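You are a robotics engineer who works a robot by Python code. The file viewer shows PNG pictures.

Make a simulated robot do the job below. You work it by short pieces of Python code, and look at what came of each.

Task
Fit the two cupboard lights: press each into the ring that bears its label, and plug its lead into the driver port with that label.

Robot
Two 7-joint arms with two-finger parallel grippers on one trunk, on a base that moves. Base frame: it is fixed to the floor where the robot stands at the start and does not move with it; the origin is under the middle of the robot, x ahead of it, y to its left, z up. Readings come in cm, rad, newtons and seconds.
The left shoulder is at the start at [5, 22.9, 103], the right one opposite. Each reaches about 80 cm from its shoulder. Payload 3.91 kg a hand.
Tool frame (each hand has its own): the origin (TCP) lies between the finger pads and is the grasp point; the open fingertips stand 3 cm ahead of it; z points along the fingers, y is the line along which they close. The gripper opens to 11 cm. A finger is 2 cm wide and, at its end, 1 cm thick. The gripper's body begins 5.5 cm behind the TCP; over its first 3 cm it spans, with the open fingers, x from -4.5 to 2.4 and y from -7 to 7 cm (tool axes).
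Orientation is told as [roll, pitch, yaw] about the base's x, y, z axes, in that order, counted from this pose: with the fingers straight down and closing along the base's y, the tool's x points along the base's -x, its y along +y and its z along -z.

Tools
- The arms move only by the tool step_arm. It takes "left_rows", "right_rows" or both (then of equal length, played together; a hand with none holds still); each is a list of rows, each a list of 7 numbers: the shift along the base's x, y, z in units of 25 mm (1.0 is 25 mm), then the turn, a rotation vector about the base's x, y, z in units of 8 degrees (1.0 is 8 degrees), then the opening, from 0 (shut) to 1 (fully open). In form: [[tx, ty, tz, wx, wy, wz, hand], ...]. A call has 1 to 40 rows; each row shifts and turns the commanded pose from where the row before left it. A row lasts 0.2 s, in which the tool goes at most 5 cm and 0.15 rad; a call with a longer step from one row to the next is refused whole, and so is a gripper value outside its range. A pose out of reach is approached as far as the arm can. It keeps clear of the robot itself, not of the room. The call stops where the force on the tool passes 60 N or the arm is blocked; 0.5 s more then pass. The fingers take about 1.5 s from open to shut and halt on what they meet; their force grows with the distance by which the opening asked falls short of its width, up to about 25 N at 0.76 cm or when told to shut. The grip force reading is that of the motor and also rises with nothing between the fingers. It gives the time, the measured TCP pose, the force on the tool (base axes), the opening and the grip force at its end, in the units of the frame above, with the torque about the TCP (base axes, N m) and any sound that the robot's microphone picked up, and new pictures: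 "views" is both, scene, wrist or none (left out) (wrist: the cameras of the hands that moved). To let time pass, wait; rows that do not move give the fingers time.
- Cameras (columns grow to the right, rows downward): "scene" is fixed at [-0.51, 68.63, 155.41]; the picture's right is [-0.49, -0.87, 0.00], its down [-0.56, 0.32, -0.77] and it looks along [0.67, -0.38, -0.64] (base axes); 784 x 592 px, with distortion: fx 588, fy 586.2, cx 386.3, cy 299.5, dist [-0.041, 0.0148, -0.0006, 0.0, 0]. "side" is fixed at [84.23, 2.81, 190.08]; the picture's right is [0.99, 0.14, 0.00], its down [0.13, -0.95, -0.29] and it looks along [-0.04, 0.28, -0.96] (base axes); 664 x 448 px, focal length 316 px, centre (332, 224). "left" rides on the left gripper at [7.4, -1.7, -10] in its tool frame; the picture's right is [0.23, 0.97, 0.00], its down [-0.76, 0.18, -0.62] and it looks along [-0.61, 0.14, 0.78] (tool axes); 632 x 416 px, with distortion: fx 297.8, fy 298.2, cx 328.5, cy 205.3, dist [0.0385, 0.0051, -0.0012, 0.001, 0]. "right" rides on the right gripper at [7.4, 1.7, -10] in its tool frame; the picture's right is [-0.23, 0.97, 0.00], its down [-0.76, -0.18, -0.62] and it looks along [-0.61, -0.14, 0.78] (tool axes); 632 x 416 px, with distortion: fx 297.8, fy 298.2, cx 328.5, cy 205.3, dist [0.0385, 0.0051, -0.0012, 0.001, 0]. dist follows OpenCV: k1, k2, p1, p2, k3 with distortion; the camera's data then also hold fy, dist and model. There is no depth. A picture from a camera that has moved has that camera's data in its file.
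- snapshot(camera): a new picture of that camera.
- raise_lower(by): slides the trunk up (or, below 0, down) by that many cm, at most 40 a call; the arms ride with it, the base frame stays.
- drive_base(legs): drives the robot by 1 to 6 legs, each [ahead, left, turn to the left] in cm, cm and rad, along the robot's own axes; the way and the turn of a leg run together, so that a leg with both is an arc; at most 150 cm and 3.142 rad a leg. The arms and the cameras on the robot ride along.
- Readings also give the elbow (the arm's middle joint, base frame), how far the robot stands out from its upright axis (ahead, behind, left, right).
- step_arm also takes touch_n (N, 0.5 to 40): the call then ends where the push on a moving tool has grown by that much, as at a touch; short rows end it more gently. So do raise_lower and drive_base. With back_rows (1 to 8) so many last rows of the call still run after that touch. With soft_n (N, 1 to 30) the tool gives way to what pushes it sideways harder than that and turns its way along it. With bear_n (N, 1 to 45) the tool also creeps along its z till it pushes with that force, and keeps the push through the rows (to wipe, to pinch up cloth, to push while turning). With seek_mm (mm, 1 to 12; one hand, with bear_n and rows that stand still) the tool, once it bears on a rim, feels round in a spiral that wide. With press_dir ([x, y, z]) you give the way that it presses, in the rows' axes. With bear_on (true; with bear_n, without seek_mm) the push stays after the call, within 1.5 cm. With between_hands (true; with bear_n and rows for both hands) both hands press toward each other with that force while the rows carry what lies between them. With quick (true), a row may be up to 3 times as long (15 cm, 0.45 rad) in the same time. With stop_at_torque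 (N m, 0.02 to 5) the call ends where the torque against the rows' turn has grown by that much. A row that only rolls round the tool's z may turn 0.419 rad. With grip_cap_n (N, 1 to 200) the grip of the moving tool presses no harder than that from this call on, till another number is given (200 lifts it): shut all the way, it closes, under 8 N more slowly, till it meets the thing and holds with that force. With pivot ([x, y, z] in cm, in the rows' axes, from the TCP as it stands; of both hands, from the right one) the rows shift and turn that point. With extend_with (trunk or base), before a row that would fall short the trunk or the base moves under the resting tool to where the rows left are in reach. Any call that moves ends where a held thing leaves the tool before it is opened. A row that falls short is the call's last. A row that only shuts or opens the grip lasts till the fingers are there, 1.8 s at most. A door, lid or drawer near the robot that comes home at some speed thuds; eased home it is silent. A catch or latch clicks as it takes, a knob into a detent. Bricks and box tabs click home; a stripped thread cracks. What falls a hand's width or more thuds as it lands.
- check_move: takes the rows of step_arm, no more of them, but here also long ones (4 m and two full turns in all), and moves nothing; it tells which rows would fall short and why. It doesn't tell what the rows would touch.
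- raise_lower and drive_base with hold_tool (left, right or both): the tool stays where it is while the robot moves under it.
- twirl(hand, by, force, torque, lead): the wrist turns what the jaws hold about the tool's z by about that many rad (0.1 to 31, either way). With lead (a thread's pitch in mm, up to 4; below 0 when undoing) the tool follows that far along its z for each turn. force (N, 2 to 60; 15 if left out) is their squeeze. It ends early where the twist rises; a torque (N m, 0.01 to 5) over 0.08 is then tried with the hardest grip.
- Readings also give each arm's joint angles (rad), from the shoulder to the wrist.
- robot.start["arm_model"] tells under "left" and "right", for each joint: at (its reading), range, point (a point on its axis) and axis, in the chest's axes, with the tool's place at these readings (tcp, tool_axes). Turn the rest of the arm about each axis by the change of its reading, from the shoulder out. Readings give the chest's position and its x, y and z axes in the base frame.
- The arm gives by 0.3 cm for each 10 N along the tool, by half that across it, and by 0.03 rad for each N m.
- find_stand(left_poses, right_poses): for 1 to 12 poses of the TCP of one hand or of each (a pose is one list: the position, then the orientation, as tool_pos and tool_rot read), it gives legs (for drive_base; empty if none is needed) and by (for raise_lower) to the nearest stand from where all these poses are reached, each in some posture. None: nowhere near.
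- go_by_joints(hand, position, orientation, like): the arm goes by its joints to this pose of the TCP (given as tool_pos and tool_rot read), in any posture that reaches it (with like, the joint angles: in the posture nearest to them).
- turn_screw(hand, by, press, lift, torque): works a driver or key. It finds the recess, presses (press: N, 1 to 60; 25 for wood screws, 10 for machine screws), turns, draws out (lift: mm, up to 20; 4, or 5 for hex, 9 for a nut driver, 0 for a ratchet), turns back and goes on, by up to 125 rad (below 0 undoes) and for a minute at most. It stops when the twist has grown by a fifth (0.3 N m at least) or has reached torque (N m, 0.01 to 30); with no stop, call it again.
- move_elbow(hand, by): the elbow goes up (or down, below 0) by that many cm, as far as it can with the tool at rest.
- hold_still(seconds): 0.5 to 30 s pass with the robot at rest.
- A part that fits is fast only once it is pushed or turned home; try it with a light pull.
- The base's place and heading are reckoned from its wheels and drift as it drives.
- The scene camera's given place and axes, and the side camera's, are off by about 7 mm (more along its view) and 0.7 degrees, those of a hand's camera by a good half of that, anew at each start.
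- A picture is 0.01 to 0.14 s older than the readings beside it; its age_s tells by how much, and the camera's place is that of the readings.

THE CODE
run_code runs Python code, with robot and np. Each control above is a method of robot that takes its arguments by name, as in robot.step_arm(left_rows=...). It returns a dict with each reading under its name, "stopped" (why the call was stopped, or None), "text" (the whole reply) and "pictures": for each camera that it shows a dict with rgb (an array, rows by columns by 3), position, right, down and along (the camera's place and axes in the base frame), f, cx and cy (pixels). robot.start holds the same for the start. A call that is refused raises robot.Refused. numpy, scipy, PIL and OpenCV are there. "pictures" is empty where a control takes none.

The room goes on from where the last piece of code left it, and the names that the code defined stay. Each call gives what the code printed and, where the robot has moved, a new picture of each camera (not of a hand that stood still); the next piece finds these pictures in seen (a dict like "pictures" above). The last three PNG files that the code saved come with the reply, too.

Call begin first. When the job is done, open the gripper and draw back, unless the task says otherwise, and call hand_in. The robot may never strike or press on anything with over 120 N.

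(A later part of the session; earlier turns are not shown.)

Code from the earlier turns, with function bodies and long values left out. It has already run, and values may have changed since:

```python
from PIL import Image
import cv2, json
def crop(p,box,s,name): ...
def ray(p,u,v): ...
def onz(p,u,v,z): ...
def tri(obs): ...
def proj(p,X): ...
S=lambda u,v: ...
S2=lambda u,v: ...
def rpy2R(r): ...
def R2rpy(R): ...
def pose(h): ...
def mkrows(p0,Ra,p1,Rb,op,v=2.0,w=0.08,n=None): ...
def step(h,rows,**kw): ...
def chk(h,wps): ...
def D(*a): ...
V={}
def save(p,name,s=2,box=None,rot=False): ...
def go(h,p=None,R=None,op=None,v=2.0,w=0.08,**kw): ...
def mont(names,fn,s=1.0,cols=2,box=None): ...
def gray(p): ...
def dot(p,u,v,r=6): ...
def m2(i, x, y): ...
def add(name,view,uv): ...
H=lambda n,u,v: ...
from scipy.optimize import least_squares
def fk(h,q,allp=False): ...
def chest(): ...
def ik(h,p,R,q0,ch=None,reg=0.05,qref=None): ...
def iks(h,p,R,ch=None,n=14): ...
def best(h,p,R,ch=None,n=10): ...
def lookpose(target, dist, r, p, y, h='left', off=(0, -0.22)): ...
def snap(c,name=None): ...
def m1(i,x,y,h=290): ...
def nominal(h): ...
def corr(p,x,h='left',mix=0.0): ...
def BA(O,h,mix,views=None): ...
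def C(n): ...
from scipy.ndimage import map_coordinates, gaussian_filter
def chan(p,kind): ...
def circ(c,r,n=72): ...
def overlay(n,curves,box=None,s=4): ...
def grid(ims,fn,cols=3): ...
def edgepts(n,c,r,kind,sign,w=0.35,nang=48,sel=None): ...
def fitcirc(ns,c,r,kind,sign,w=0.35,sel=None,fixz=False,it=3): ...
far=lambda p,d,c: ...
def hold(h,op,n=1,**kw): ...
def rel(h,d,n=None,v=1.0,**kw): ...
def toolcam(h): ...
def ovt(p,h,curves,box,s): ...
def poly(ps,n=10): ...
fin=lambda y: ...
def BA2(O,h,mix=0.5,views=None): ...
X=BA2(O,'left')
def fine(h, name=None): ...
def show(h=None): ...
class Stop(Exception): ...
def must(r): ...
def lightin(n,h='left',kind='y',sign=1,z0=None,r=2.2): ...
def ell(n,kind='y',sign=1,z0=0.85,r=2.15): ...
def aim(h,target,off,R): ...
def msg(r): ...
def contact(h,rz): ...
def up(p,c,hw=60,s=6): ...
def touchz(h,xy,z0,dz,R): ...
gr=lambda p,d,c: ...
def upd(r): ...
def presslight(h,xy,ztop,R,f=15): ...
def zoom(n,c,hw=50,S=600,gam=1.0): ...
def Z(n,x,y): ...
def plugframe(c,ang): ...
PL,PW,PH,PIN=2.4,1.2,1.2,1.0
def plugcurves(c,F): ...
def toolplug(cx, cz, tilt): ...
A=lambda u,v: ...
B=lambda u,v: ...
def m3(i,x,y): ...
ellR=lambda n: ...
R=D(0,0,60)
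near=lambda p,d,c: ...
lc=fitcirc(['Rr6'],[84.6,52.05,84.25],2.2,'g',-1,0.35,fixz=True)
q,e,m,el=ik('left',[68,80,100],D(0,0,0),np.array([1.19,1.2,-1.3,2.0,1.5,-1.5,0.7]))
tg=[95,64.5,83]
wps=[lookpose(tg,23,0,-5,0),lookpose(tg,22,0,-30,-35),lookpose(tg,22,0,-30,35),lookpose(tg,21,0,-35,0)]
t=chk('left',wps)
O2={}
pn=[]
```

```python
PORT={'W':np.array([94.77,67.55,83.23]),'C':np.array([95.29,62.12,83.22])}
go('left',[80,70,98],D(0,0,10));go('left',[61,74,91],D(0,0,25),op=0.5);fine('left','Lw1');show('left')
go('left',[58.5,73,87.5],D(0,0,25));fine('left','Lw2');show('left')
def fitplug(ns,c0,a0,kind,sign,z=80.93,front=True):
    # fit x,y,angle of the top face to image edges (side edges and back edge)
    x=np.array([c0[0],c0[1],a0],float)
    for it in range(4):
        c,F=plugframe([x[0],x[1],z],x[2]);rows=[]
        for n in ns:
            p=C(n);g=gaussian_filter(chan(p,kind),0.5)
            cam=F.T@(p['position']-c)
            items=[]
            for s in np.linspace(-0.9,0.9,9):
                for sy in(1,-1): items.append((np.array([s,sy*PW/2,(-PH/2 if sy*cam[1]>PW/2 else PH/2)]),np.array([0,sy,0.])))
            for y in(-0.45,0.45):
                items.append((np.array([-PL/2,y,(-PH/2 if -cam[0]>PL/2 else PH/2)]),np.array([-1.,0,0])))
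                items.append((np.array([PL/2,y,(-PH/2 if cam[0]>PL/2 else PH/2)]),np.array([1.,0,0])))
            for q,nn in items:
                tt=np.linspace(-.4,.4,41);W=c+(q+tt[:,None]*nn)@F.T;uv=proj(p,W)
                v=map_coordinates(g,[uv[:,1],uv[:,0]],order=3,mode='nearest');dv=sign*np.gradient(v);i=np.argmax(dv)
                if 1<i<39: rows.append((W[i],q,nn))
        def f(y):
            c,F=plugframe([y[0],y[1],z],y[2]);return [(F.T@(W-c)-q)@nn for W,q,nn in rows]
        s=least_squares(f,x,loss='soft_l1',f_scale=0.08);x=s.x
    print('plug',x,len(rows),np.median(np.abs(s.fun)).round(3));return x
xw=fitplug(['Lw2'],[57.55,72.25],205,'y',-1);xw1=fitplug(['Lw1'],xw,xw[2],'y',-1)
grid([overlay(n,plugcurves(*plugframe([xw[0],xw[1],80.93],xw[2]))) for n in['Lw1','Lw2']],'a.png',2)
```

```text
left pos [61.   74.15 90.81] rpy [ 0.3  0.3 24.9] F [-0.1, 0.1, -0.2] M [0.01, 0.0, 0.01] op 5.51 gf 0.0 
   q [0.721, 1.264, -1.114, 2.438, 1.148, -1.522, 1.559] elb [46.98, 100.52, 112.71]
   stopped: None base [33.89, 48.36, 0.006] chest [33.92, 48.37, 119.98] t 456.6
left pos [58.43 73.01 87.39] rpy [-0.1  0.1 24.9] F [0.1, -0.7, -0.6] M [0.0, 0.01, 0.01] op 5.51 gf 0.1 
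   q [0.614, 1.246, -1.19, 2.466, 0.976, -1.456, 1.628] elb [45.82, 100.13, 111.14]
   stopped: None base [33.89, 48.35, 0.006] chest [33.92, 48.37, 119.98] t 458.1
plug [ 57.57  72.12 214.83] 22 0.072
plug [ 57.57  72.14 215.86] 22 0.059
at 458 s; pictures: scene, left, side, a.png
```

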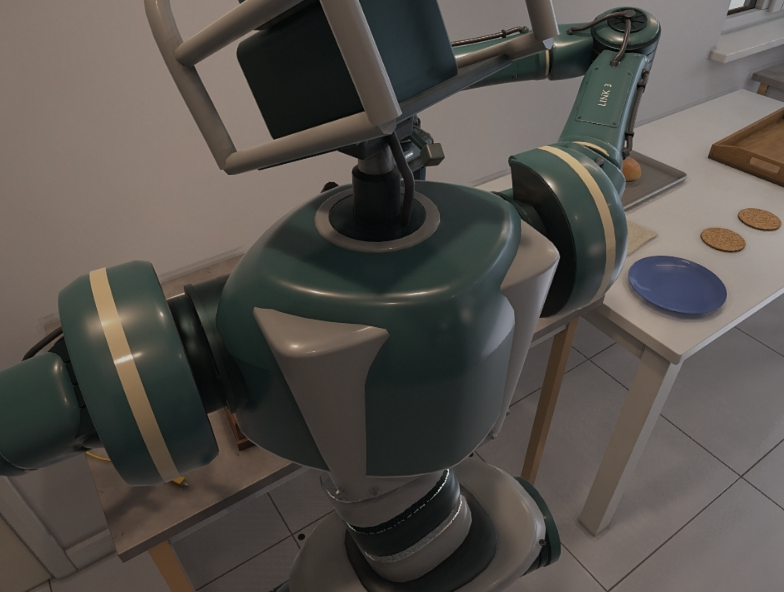

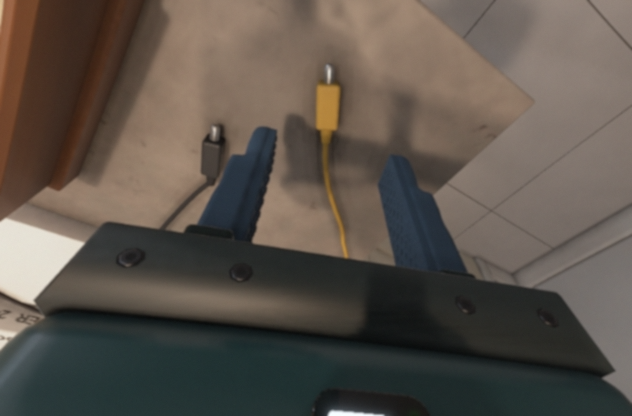

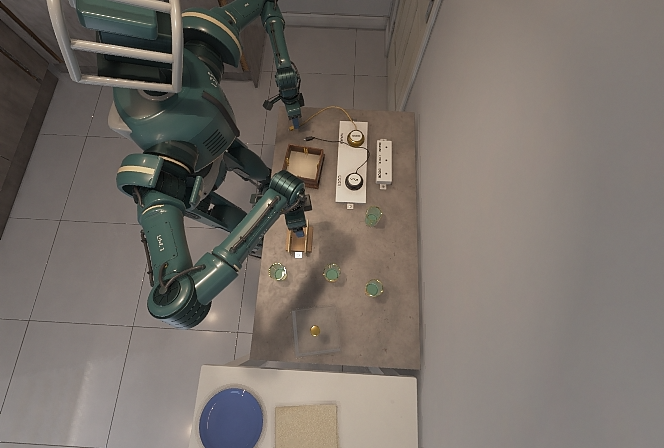

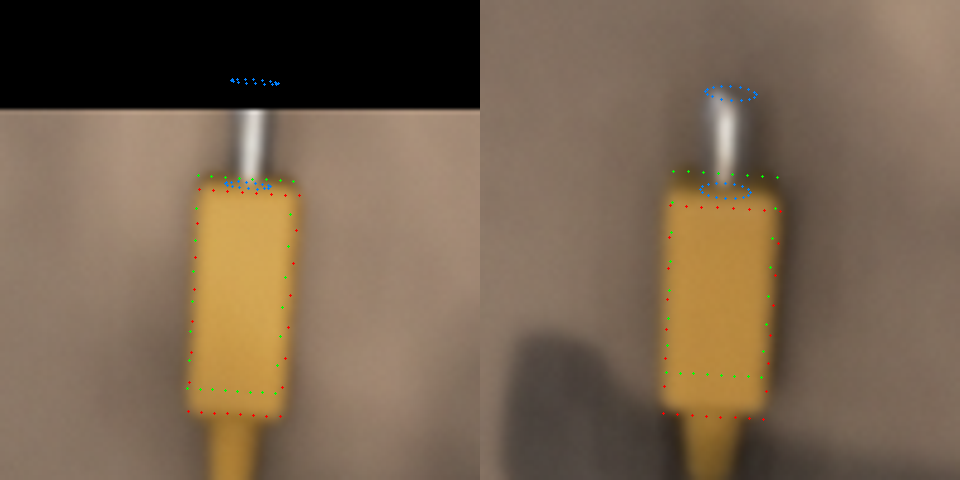

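```python
def pickpose(x,a=55,s0=-1.45,dz=0.0):
    d=np.array([np.cos(np.radians(x[2])),np.sin(np.radians(x[2])),0]);R=D(0,a,x[2]-180)
    corner=np.array([x[0],x[1],80.33+dz])+d*(PL/2+s0)
    return corner-R@np.array([-1.0,0,2.62]),R
xw=np.array([57.52,72.09,215.2])
pp,Rp=pickpose(xw);print(pp,Rp@[0,0,1],Rp@[1,0,0])
wp=[(pp+[3,2,10],D(0,25,30)),(pp+[0,0,6],Rp),(pp,Rp),(pp+[2,1,9],Rp),([72,69,99],D(0,15,20)),([85,66,99],D(0,-20,0)),([92.5,67.5,92],D(0,-35,-5)),([92.5,67.5,86.5],D(0,-35,-5))]
t=chk('left',wp);print(t)
if 'every row' in t:
    must(go('left',*wp[0],op=0.3));must(go('left',*wp[1],v=1));fine('left','Lw3');show('left')
    c,F=plugframe([xw[0],xw[1],80.93],xw[2]);grid([overlay('Lw3',plugcurves(c,F))],'a.png',1)
```

```text
[59.01 73.14 82.65] [-0.67 -0.47 -0.57] [-0.47 -0.33  0.82]
every row is in reach
left pos [59.01 73.17 88.48] rpy [ 0.5 54.9 35.6] F [0.4, 0.6, 0.0] M [-0.05, 0.01, 0.0] op 3.33 gf 0.0 
   q [0.623, 1.122, -1.08, 1.831, 2.007, -1.642, 1.189] elb [48.16, 98.34, 108.12]
   stopped: None base [33.89, 48.35, 0.006] chest [33.92, 48.37, 119.98] t 461.9
at 462 s; pictures: scene, left, side, a.png
```

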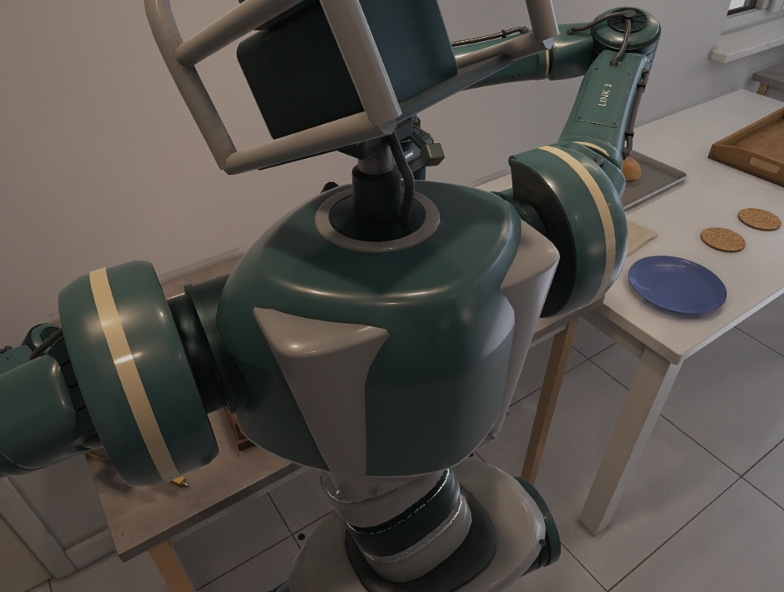

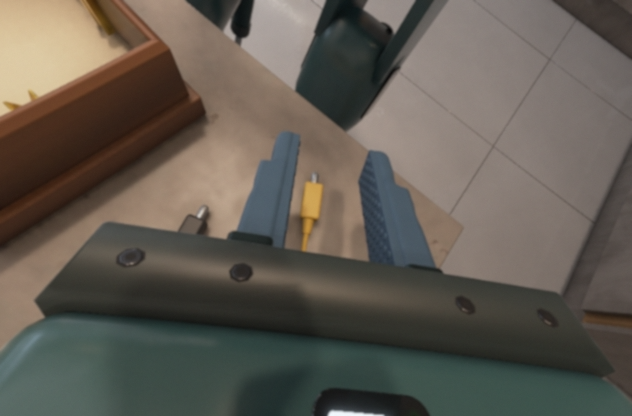

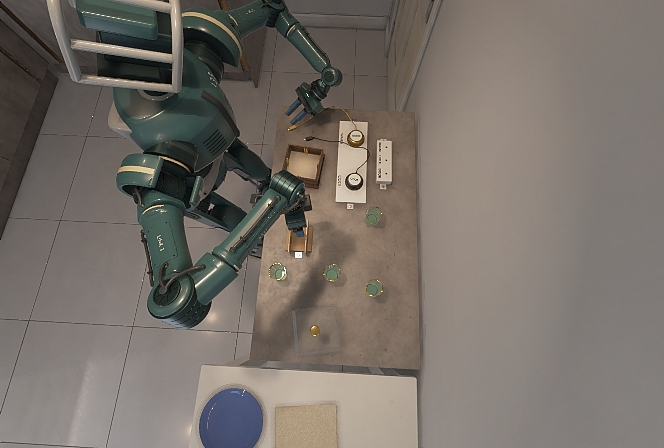

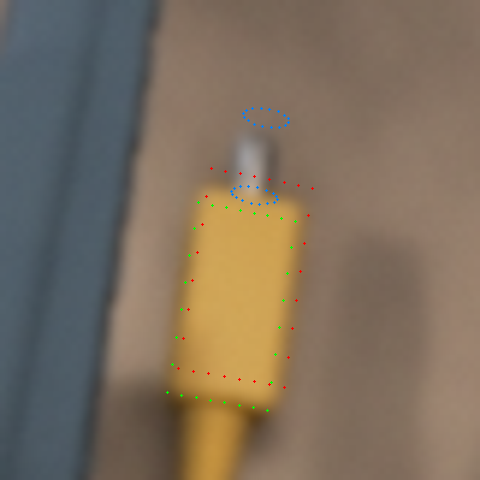

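```python
for z in(80.93,80.75,80.6):
    print(z);fitplug(['Lw2'],xw,xw[2],'y',-1,z);fitplug(['Lw3'],xw,xw[2],'y',-1,z)
must(go('left',pp+[0,0,1.5],Rp,v=0.7,touch_n=4));fine('left','Lw4');show('left')
for z in(80.93,80.75): fitplug(['Lw4'],xw,xw[2],'y',-1,z)
r=rel('left',[0,0,-2.0],n=25,touch_n=2.5);fine('left','Lw5');show('left')
c,F=plugframe([xw[0],xw[1],80.93],xw[2]);grid([overlay(n,plugcurves(c,F)) for n in['Lw4','Lw5']],'a.png',2)
```

```text
80.93
plug [ 57.58  72.12 214.75] 22 0.075
plug [ 57.68  72.16 216.33] 22 0.022
80.75
plug [ 57.63  72.16 215.07] 22 0.082
plug [ 57.62  72.15 216.6 ] 22 0.039
80.6
plug [ 57.67  72.2  214.07] 22 0.085
plug [ 57.57  72.13 216.28] 22 0.039
left pos [59.05 72.98 84.21] rpy [-0.3 54.7 35. ] F [0.1, -0.3, 0.3] M [0.02, 0.04, 0.02] op 3.33 gf 0.1 
   q [0.576, 1.059, -1.11, 1.728, 1.939, -1.602, 1.107] elb [48.6, 97.72, 106.24]
   stopped: None base [33.89, 48.35, 0.006] chest [33.92, 48.37, 119.98] t 464.6
plug [ 57.71  72.11 215.69] 22 0.006
plug [ 57.61  72.07 216.25] 22 0.01
STOP stopped in row 24 (left hand): the force on the tool changed by as much as was asked; the commanded pose now lies on the row's line, as far along as the tool got
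left pos [58.99 73.18 82.57] rpy [-0.3 54.7 35. ] F [0.0, -0.1, 1.5] M [-0.01, 0.0, 0.03] op 3.33 gf 0.0 
   q [0.559, 1.037, -1.122, 1.684, 1.916, -1.59, 1.075] elb [48.76, 97.18, 105.9]
   stopped: None base [33.89, 48.35, 0.006] chest [33.92, 48.37, 119.98] t 470.4
at 470 s; pictures: scene, left, side, a.png
```

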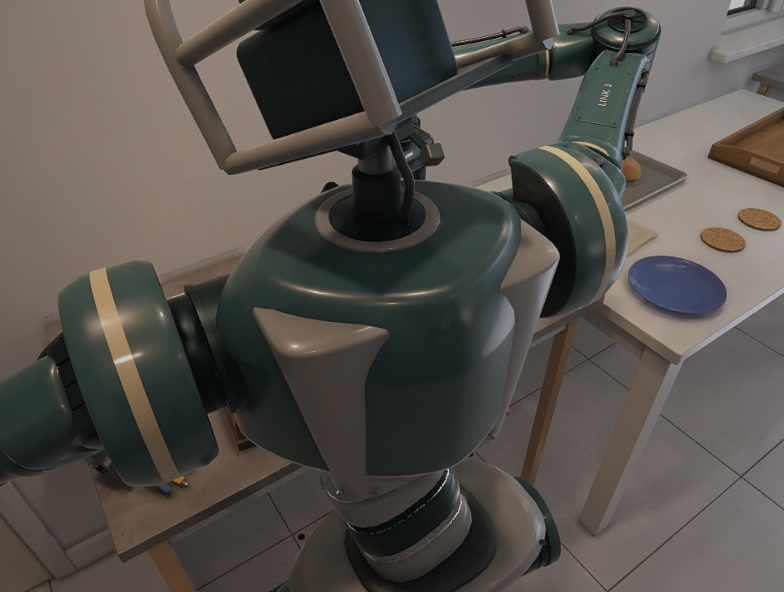

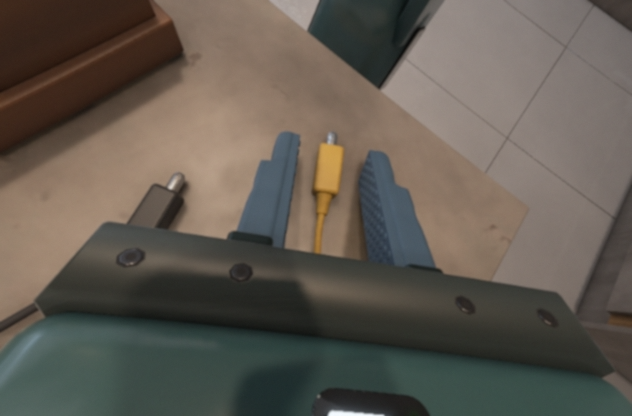

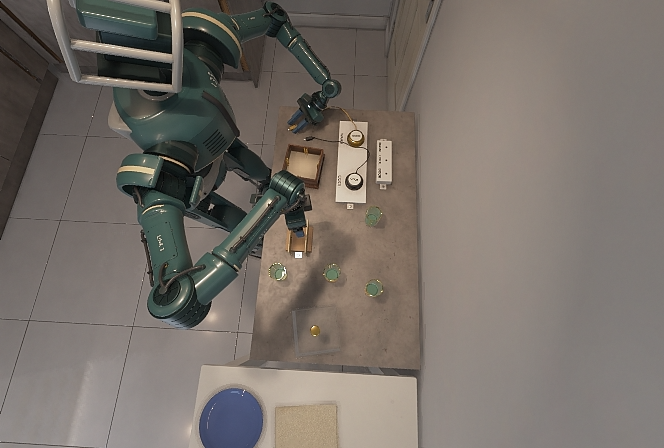

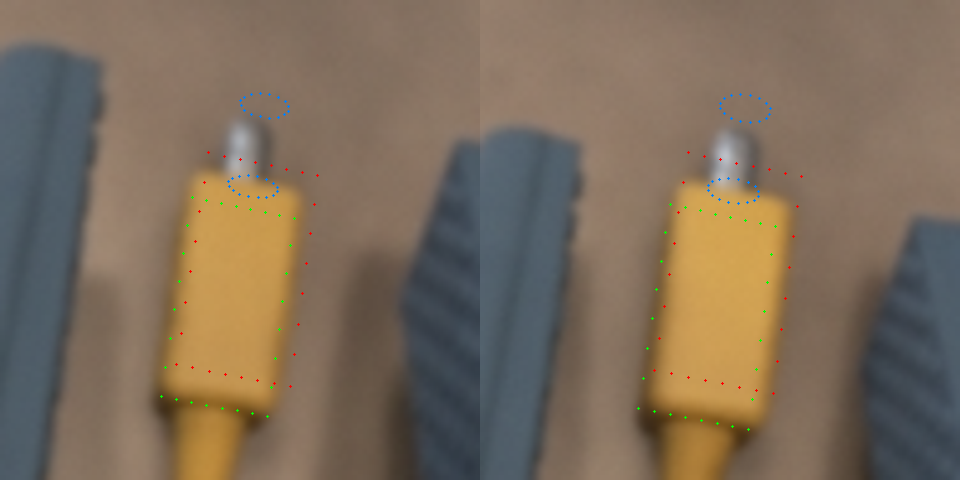

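```python
def relplug(n,x0,kind='y',sign=-1,zt=None):
    t,R=V[n]['tcp'];Cn=C(n)
    # tool pose consistent with the corrected camera
    tcm=toolcam('left');Rc=np.c_[Cn['right'],Cn['down'],Cn['along']];Rt=Rc@np.c_[tcm['right'],tcm['down'],tcm['along']].T;tt=Cn['position']-Rt@tcm['position']
    cor=tt+Rt@[-1,0,2.62];zt=cor[2] if zt is None else zt
    x=fitplug([n],x0,x0[2],kind,sign,zt+0.6);c,F=plugframe([x[0],x[1],zt+0.6],x[2])
    print('low corner in plug frame',F.T@(cor-c)-[1.2,0,0],'front corner',F.T@(tt+Rt@[1,0,2.62]-c)-[1.2,0,0],'zt',zt)
    return x,F.T@(cor-c)-[1.2,0,0],F,(Rt.T@(c-tt),Rt.T@F),zt
x,lo,F,_,zt=relplug('Lw5',xw)
dv=F@np.array([-1.5-lo[0],-lo[1],0]);print(dv)
rel('left',[0,0,0.35],n=2);rel('left',dv);r=rel('left',[0,0,-0.6],n=8,touch_n=2.5);rel('left',[0,0,0.06]);fine('left','Lw6');show('left')
x,lo,F,_,_=relplug('Lw6',x,zt=zt)
```

```text
plug [ 57.7   72.23 215.68] 22 0.002
low corner in plug frame [-1.24 -0.04 -0.6 ] front corner [-0.09 -0.05  1.03] zt 80.24475613956055
[0.23 0.12 0.  ]
STOP stopped in row 7 (left hand): the force on the tool changed by as much as was asked; the commanded pose now lies on the row's line, as far along as the tool got
left pos [59.27 73.12 82.52] rpy [-0.2 54.7 35. ] F [0.7, 0.2, -0.1] M [0.0, 0.01, 0.0] op 3.33 gf 0.1 
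   q [0.562, 1.031, -1.119, 1.674, 1.916, -1.599, 1.072] elb [48.77, 96.87, 105.64]
   stopped: None base [33.89, 48.35, 0.006] chest [33.92, 48.37, 119.98] t 474.1
plug [ 57.73  72.08 215.89] 22 0.001
low corner in plug frame [-1.5   0.05 -0.65] front corner [-0.34  0.03  0.98] zt 80.24475613956055
at 474 s; pictures: scene, side
```

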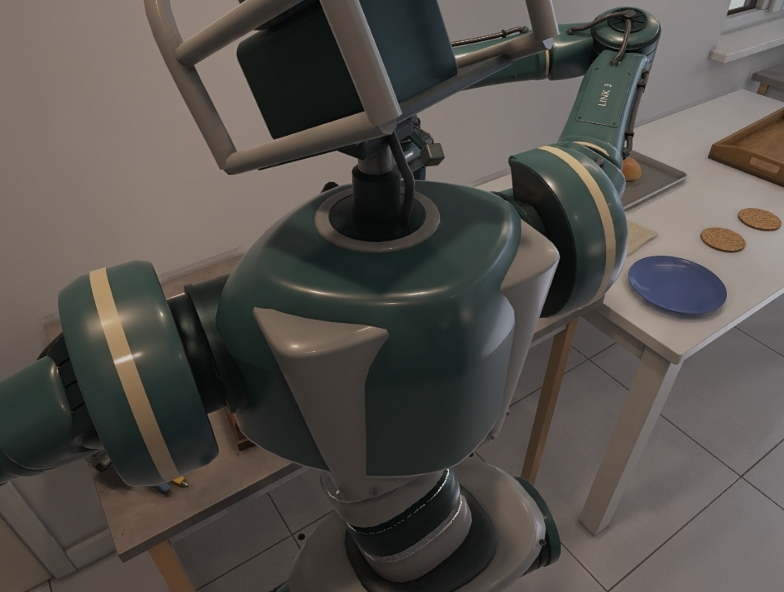

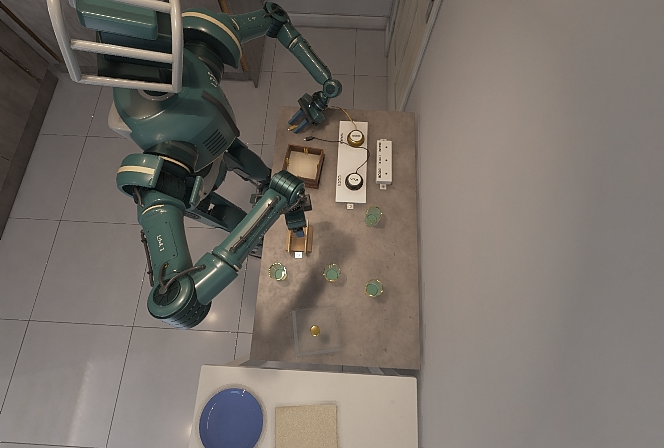

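```python
_,_,_,(cT,FT),_=relplug('Lw6',x,zt=zt+-0.03);print(cT,FT)
hold('left',0.15,1);hold('left',0,1);hold('left',0,2);fine('left','Lw7');show('left')
must(rel('left',[0,0,1.5],n=6));fine('left','Lw8');show('left')
upd(robot.hold_still(seconds=4));fine('left','Lw9')
box=(295,115,370,215)
cT[1]=0;cur=plugcurves(cT,FT)
grid([ovt(V[n],'left',cur,box,6) for n in['Lw6','Lw7','Lw8','Lw9']],'a.png',4)
```

```text
plug [ 57.71  72.07 216.07] 22 0.002
low corner in plug frame [-1.52  0.06 -0.62] front corner [-0.36  0.03  1.01] zt 80.21475613956055
[-0.31  0.05  2.52] [[ 0.58 -0.01  0.82]
 [-0.01 -1.   -0.  ]
 [ 0.82 -0.01 -0.58]]
left pos [59.27 73.13 82.53] rpy [-0.2 54.7 35.1] F [-0.6, -0.2, 1.2] M [0.0, -0.01, 0.03] op 1.19 gf 25.2 
   q [0.562, 1.031, -1.119, 1.674, 1.916, -1.599, 1.072] elb [48.77, 96.87, 105.64]
   stopped: None base [33.89, 48.35, 0.006] chest [33.92, 48.37, 119.99] t 476.3
left pos [59.23 73.14 83.99] rpy [-0.3 54.7 35. ] F [-0.2, -0.9, -0.5] M [-0.03, -0.01, 0.02] op 1.18 gf 25.1 
   q [0.574, 1.054, -1.107, 1.714, 1.936, -1.609, 1.1] elb [48.56, 97.29, 106.14]
   stopped: None base [33.89, 48.35, 0.006] chest [33.92, 48.38, 119.99] t 478.3
at 483 s; pictures: scene, left, side, a.png
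```

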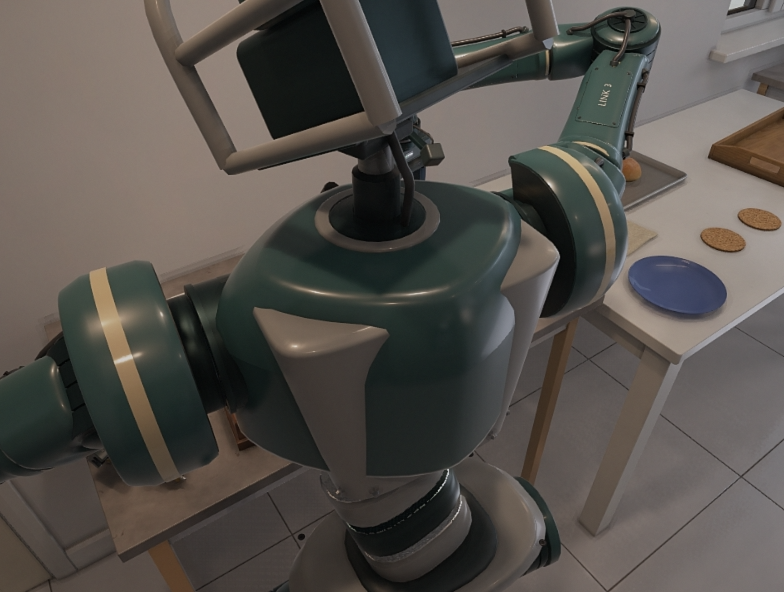

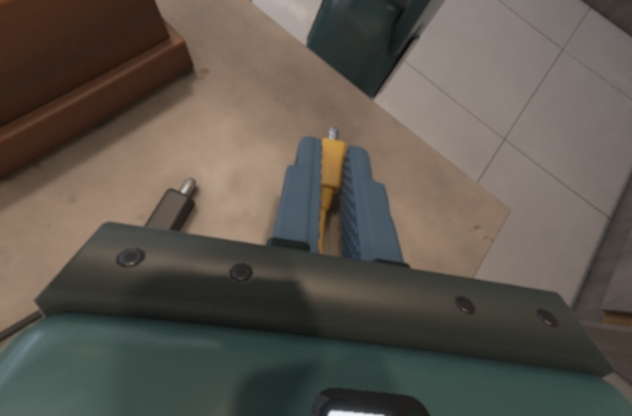

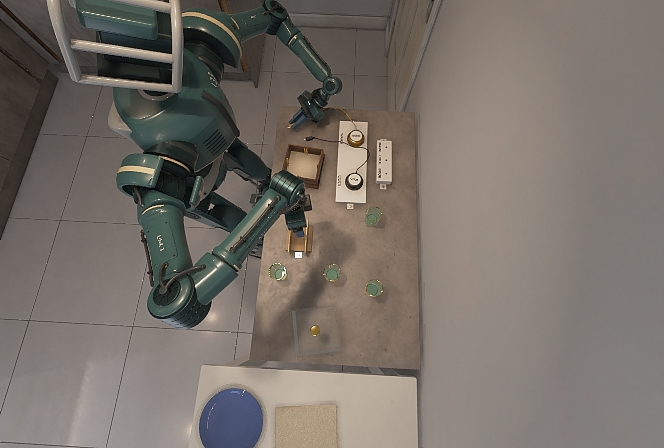

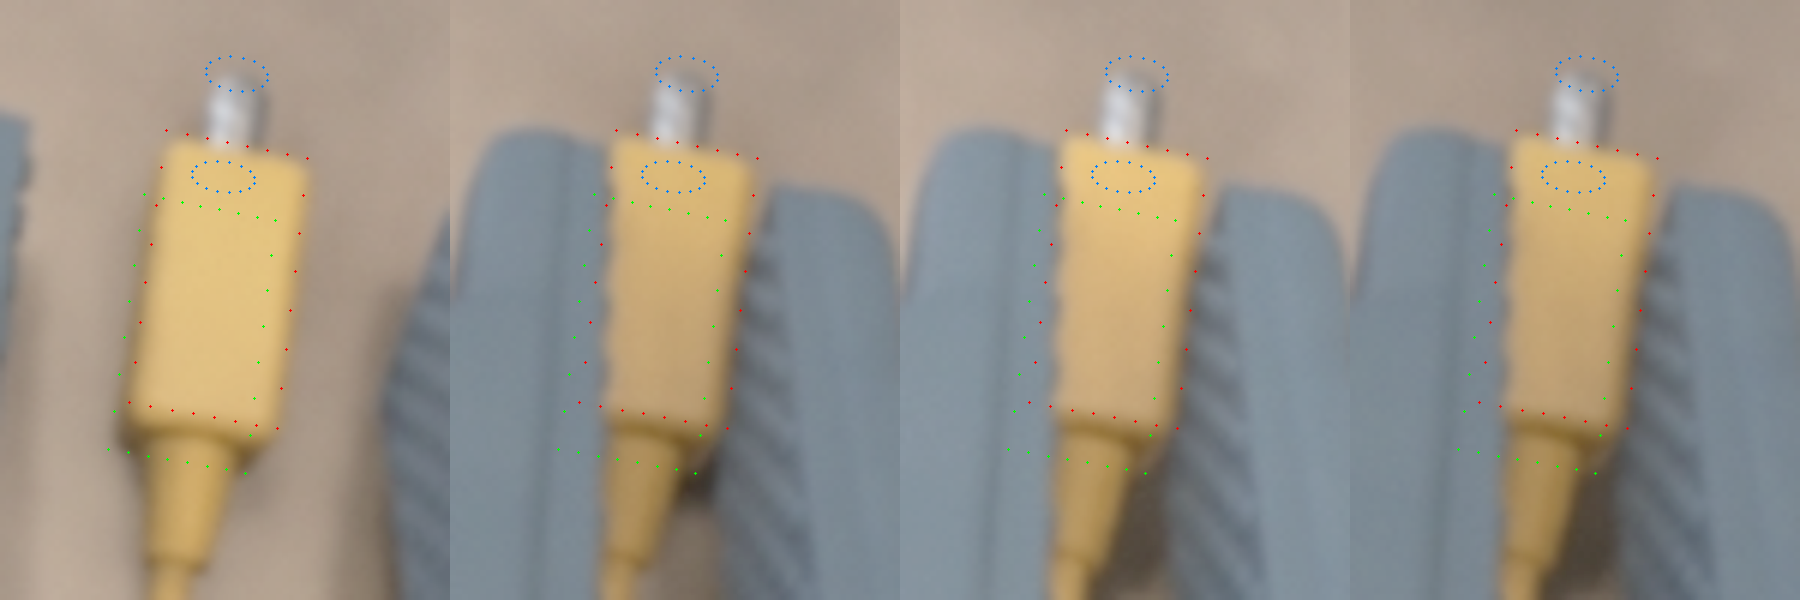

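```python
dT=FT[:,0].copy();dT[1]=0;dT/=np.linalg.norm(dT);TIP=cT+dT*2.15;bang=np.degrees(np.arctan2(dT[0],dT[2]));print(TIP,bang)
t=chk('right',[([76,38,104],D(0,-50,75))]);print(t)
if 'every row' in t: go('right',[76,38,104],D(0,-50,75),op=0.9)
must(go('left',[61,73.5,91],Rp,v=1))
must(go('left',[70,69,97],D(0,18,22),v=1,w=0.06));fine('left','La');fine('right','Ra')
must(go('left',[81,65,98],D(0,-12,5),v=1,w=0.06));fine('left','Lb');fine('right','Rb');show()
mont(['La','Ra','Lb','Rb'],'a.png',1.4,2,(0,0,632,290))
```

```text
[0.94 0.   4.28] 35.29211651235063
every row is in reach
left pos [80.9  64.9  97.73] rpy [  0.2 -11.9   5.1] F [-0.3, -0.8, -2.0] M [0.02, -0.05, -0.01] op 1.18 gf 25.0 
   q [1.159, 0.703, -1.178, 1.89, 1.115, -1.693, 1.154] elb [61.84, 89.95, 110.75]
right pos [ 76.08  37.85 104.1 ] rpy [  0.1 -50.   74.9] F [0.7, -0.8, -0.5] M [0.02, 0.03, 0.02] op 9.91 gf 0.1 
   q [1.684, 1.065, -1.836, 2.11, 1.906, -0.578, -0.49] elb [55.7, -0.82, 121.21]
   stopped: None base [33.89, 48.35, 0.006] chest [33.86, 48.16, 120.06] t 496.2
at 496 s; pictures: scene, right, left, side, a.png
```

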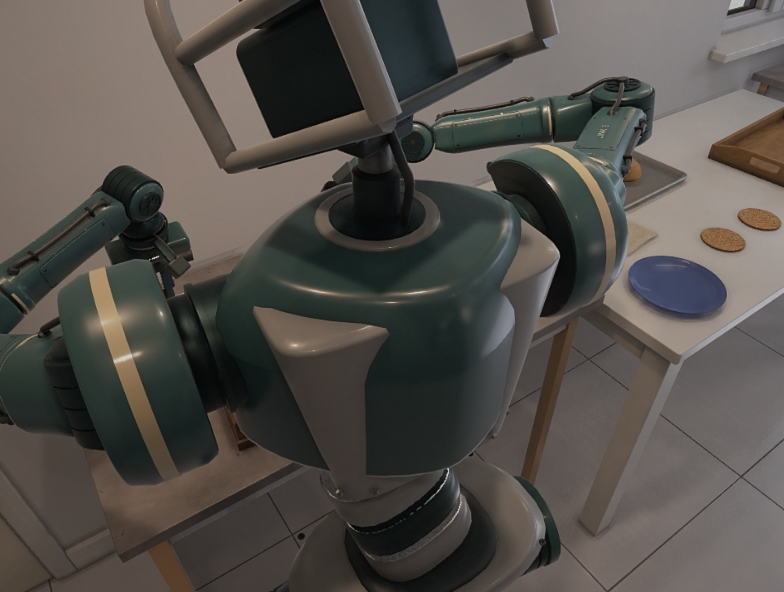

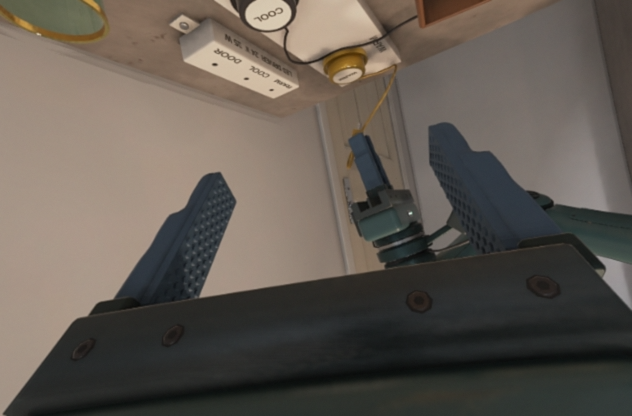

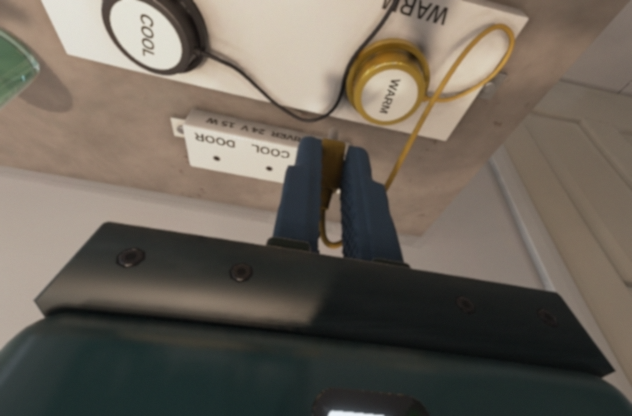

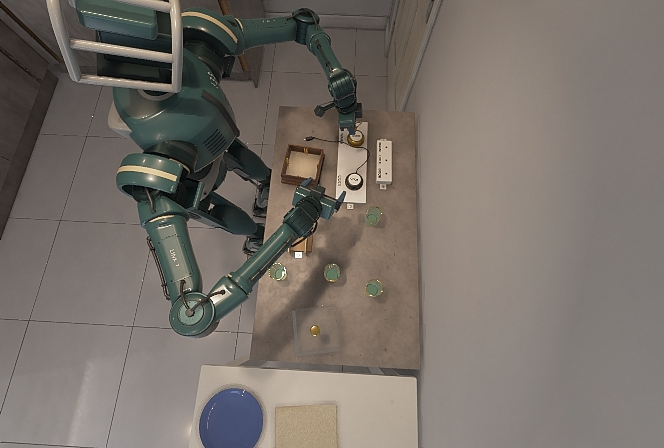

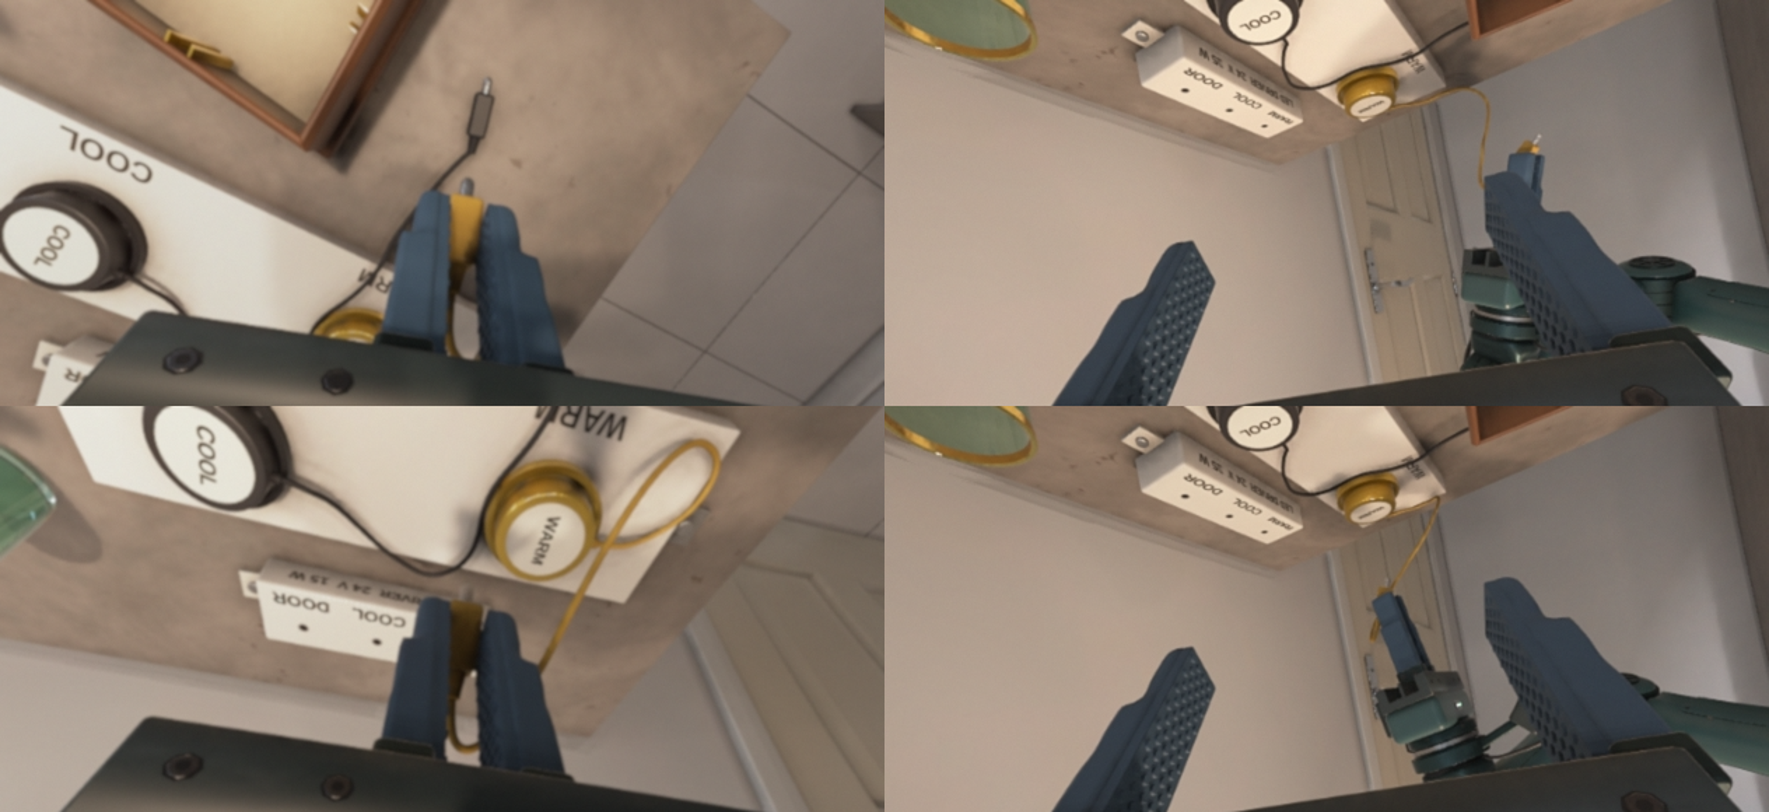

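```python
Ri=D(0,-bang,5)
print(Ri@dT)
def over(k,hh,R=None): 
    R=Ri if R is None else R
    return PORT[k]+[0,0,hh]-R@TIP
must(go('left',over('W',6)+[-2,0,0],Ri,v=0.8,w=0.05));fine('left','La')
must(go('left',over('W',2),Ri,v=0.6,touch_n=4));fine('left','Li1');show('left')
pR=np.array([92.5,50,96]);RR=D(0,-52,85);print(pR+RR@[7.4,1.7,-10])
t=chk('right',[([86,44,101],RR),(pR,RR)]);print(t)
if 'every row' in t:
    go('right',[86,44,101],RR,op=0.75);go('right',pR,RR,v=1);fine('right','Ri1');show('right')
fine('left','Li1')
def insview(nl,nr,k):
    t,R=V[nl]['tcp'];c=t+R@cT;F=R@FT
    a=overlay(nl,plugcurves(c,F)+[circ(PORT[k],0.3,16)],(290,70,380,160),7)
    uv=proj(C(nr),PORT[k])[0];b=np.array(Image.fromarray(np.asarray(V[nr]['rgb']).astype(np.uint8)).crop((int(uv[0])-35,int(uv[1])-20,int(uv[0])+35,int(uv[1])+50)).resize((630,630),Image.BICUBIC).rotate(180))
    return [a,b]
grid(insview('Li1','Ri1','W'),'a.png',2)
```

```text
[-0. -0. -1.]
left pos [93.   67.35 89.39] rpy [  0.1 -35.3   5. ] F [-0.4, -0.4, -0.2] M [0.0, 0.03, 0.0] op 1.18 gf 25.1 
   q [1.037, 0.635, -1.288, 1.56, 0.613, -1.189, 1.08] elb [61.65, 88.41, 107.13]
   stopped: None base [33.89, 48.36, 0.006] chest [33.86, 48.16, 120.02] t 502.8
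[89.72 37.76 96.33]
every row is in reach
right pos [92.62 49.92 95.95] rpy [ -0.1 -52.2  85.2] F [-0.2, 0.3, -0.1] M [-0.02, 0.0, 0.01] op 8.21 gf 0.0 
   q [1.342, 0.349, -1.58, 1.061, 2.25, -0.827, -1.159] elb [67.91, 16.65, 113.14]
   stopped: None base [33.89, 48.35, 0.006] chest [33.86, 48.15, 120.03] t 507.7
at 508 s; pictures: scene, right, left, side, a.png
```

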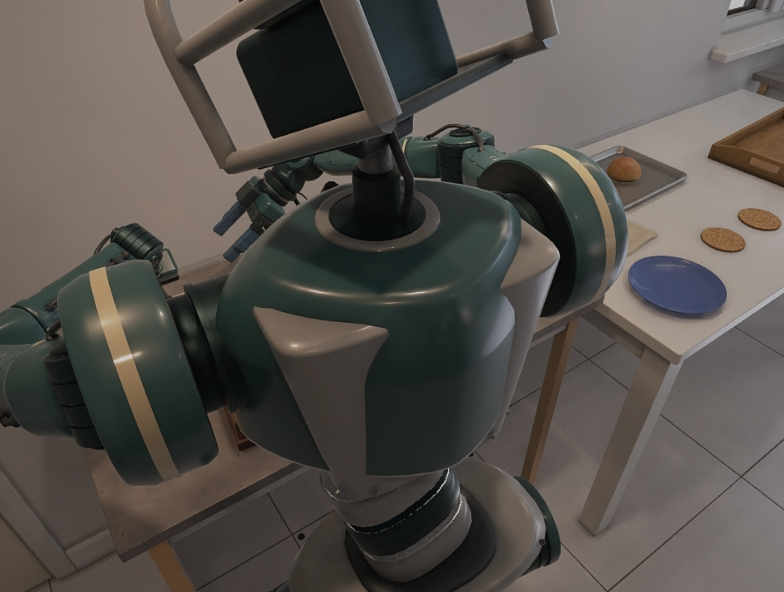

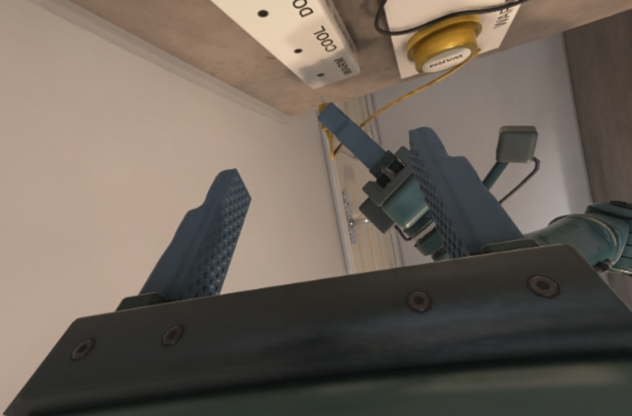

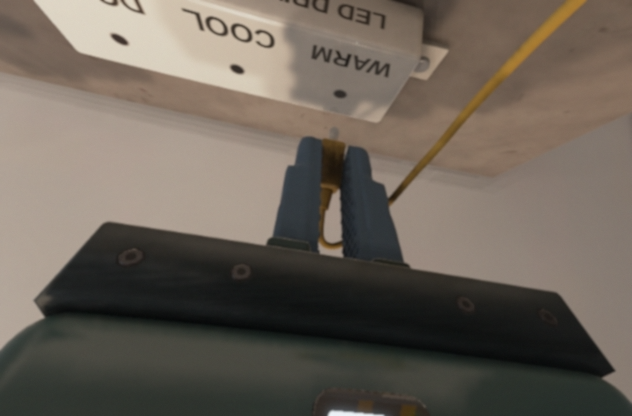

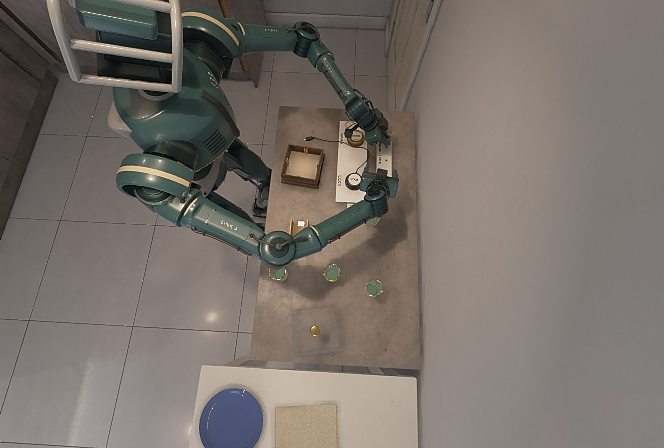

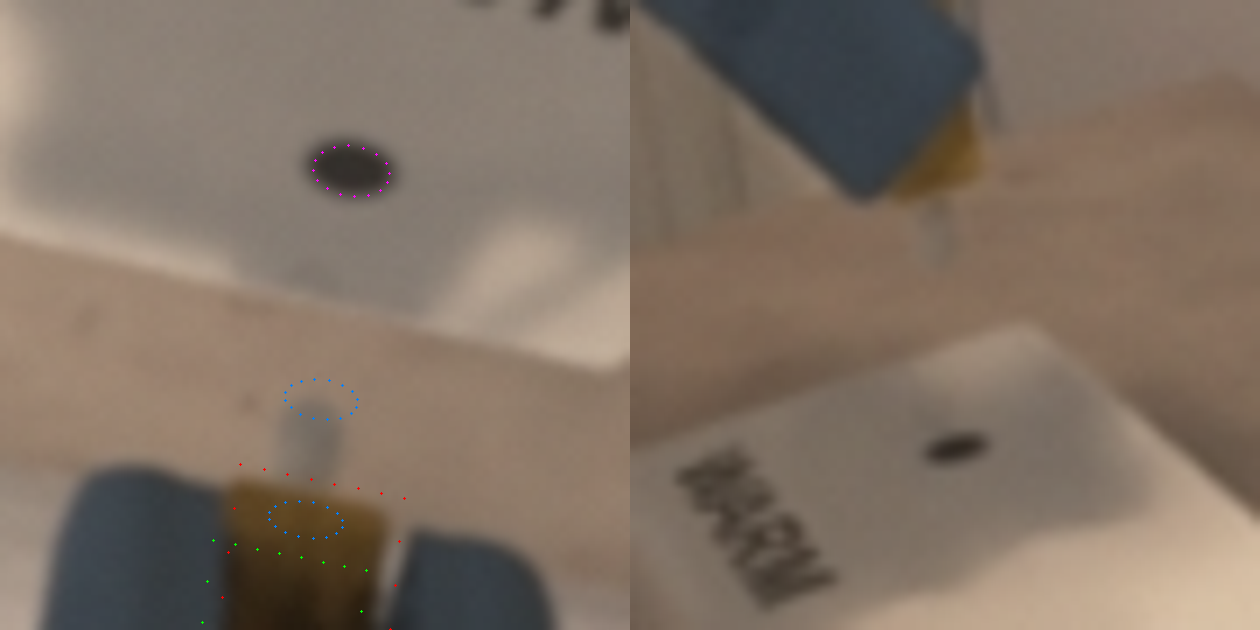

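```python
def plumb(nl,nr,k,gam=0.7):
    out=[];res={}
    for n,zz,hw in((nl,PORT[k][2],36),(nr,PORT[k][2]-0.3,26)):
        p=C(n);uv=dot(V[n],*proj(p,[PORT[k][0],PORT[k][1],zz])[0],r=(9 if n==nl else 6));Q=onz(p,*uv,zz);res[n]=Q
        ln=np.array([Q+[0,0,h] for h in np.arange(0,4.01,0.25)])
        c0=proj(p,Q+[0,0,1.3])[0];box=(int(c0[0])-hw,int(c0[1])-hw,int(c0[0])+hw,int(c0[1])+hw);s=720/(2*hw)
        im=np.array(Image.fromarray(np.asarray(p['rgb']).astype(np.uint8)).crop(box).resize((720,720),Image.BICUBIC)).astype(float)
        im=(255*np.clip((im-im.min())/(im.max()-im.min()),0,1)**gam).astype(np.uint8)
        side=np.cross(Q-p['position'],[0,0,1]);side/=np.linalg.norm(side)
        for off,col in((0,(255,0,0)),(.275,(0,255,0)),(-.275,(0,255,0))):
            for u,v in proj(p,ln+side*off): cv2.circle(im,(int(round((u+.5-box[0])*s-.5)),int(round((v+.5-box[1])*s-.5))),2,col,-1)
        print(n,'hole',Q,'image-right (after turning over) =',side,'px per mm',round(np.linalg.norm(proj(p,Q+side*.1)[0]-proj(p,Q)[0])*s,1))
        out.append(im[::-1,::-1])
    grid(out,'a.png',2);return res
must(rel('left',[0,0.08,-1.3],n=5,touch_n=3));fine('left','Li2');fine('right','Ri2');show('left')
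res=plumb('Li2','Ri2','W')
```

```text
left pos [93.13 67.43 88.13] rpy [  0.1 -35.3   5. ] F [1.0, 0.8, -0.2] M [-0.06, 0.02, -0.02] op 1.18 gf 25.0 
   q [1.031, 0.63, -1.312, 1.538, 0.602, -1.155, 1.094] elb [61.56, 87.94, 107.04]
   stopped: None base [33.89, 48.35, 0.006] chest [33.86, 48.16, 120.03] t 510.6
Li2 hole [94.79 67.52 83.23] image-right (after turning over) = [ 0.22 -0.98  0.  ] px per mm 18.8
Ri2 hole [94.98 67.85 82.93] image-right (after turning over) = [ 0.98 -0.18  0.  ] px per mm 13.7
at 511 s; pictures: scene, left, side, a.png
```

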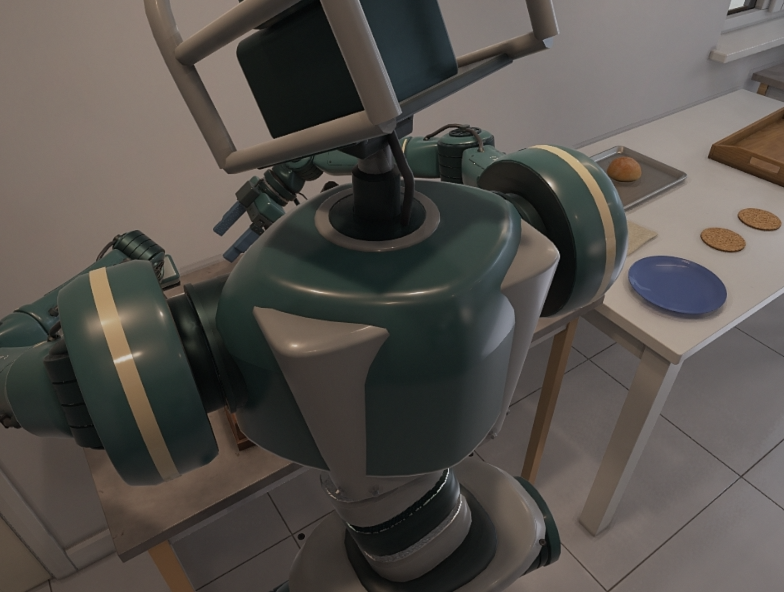

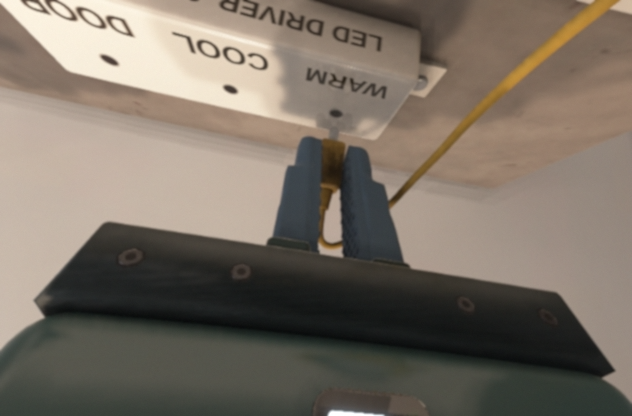

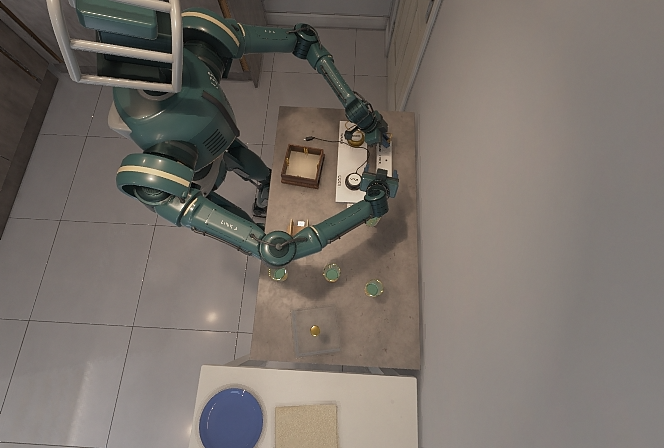

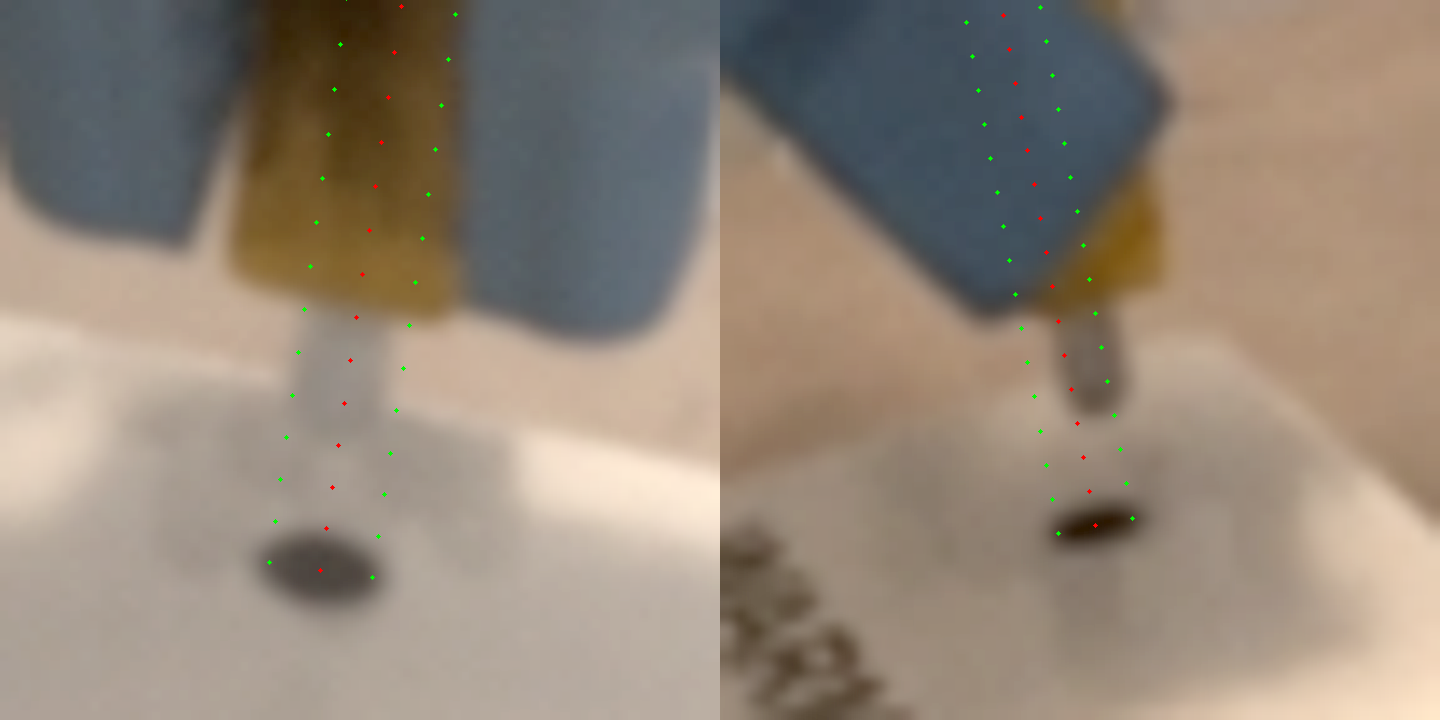

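```python
must(rel('left',[-0.19,-0.09,-0.3],n=3,touch_n=3));fine('left','Li3');fine('right','Ri3');show('left')
res=plumb('Li3','Ri3','W')
```

```text
left pos [92.88 67.28 87.75] rpy [  0.1 -35.3   5. ] F [0.2, -0.3, 0.1] M [-0.01, 0.03, -0.02] op 1.18 gf 24.7 
   q [1.023, 0.628, -1.314, 1.539, 0.593, -1.154, 1.1] elb [61.25, 87.89, 106.73]
   stopped: None base [33.89, 48.35, 0.006] chest [33.86, 48.16, 120.03] t 512.4
Li3 hole [94.8  67.58 83.23] image-right (after turning over) = [ 0.22 -0.97  0.  ] px per mm 18.7
Ri3 hole [95.02 68.06 82.93] image-right (after turning over) = [ 0.98 -0.18  0.  ] px per mm 13.6
at 512 s; pictures: scene, left, side, a.png
```

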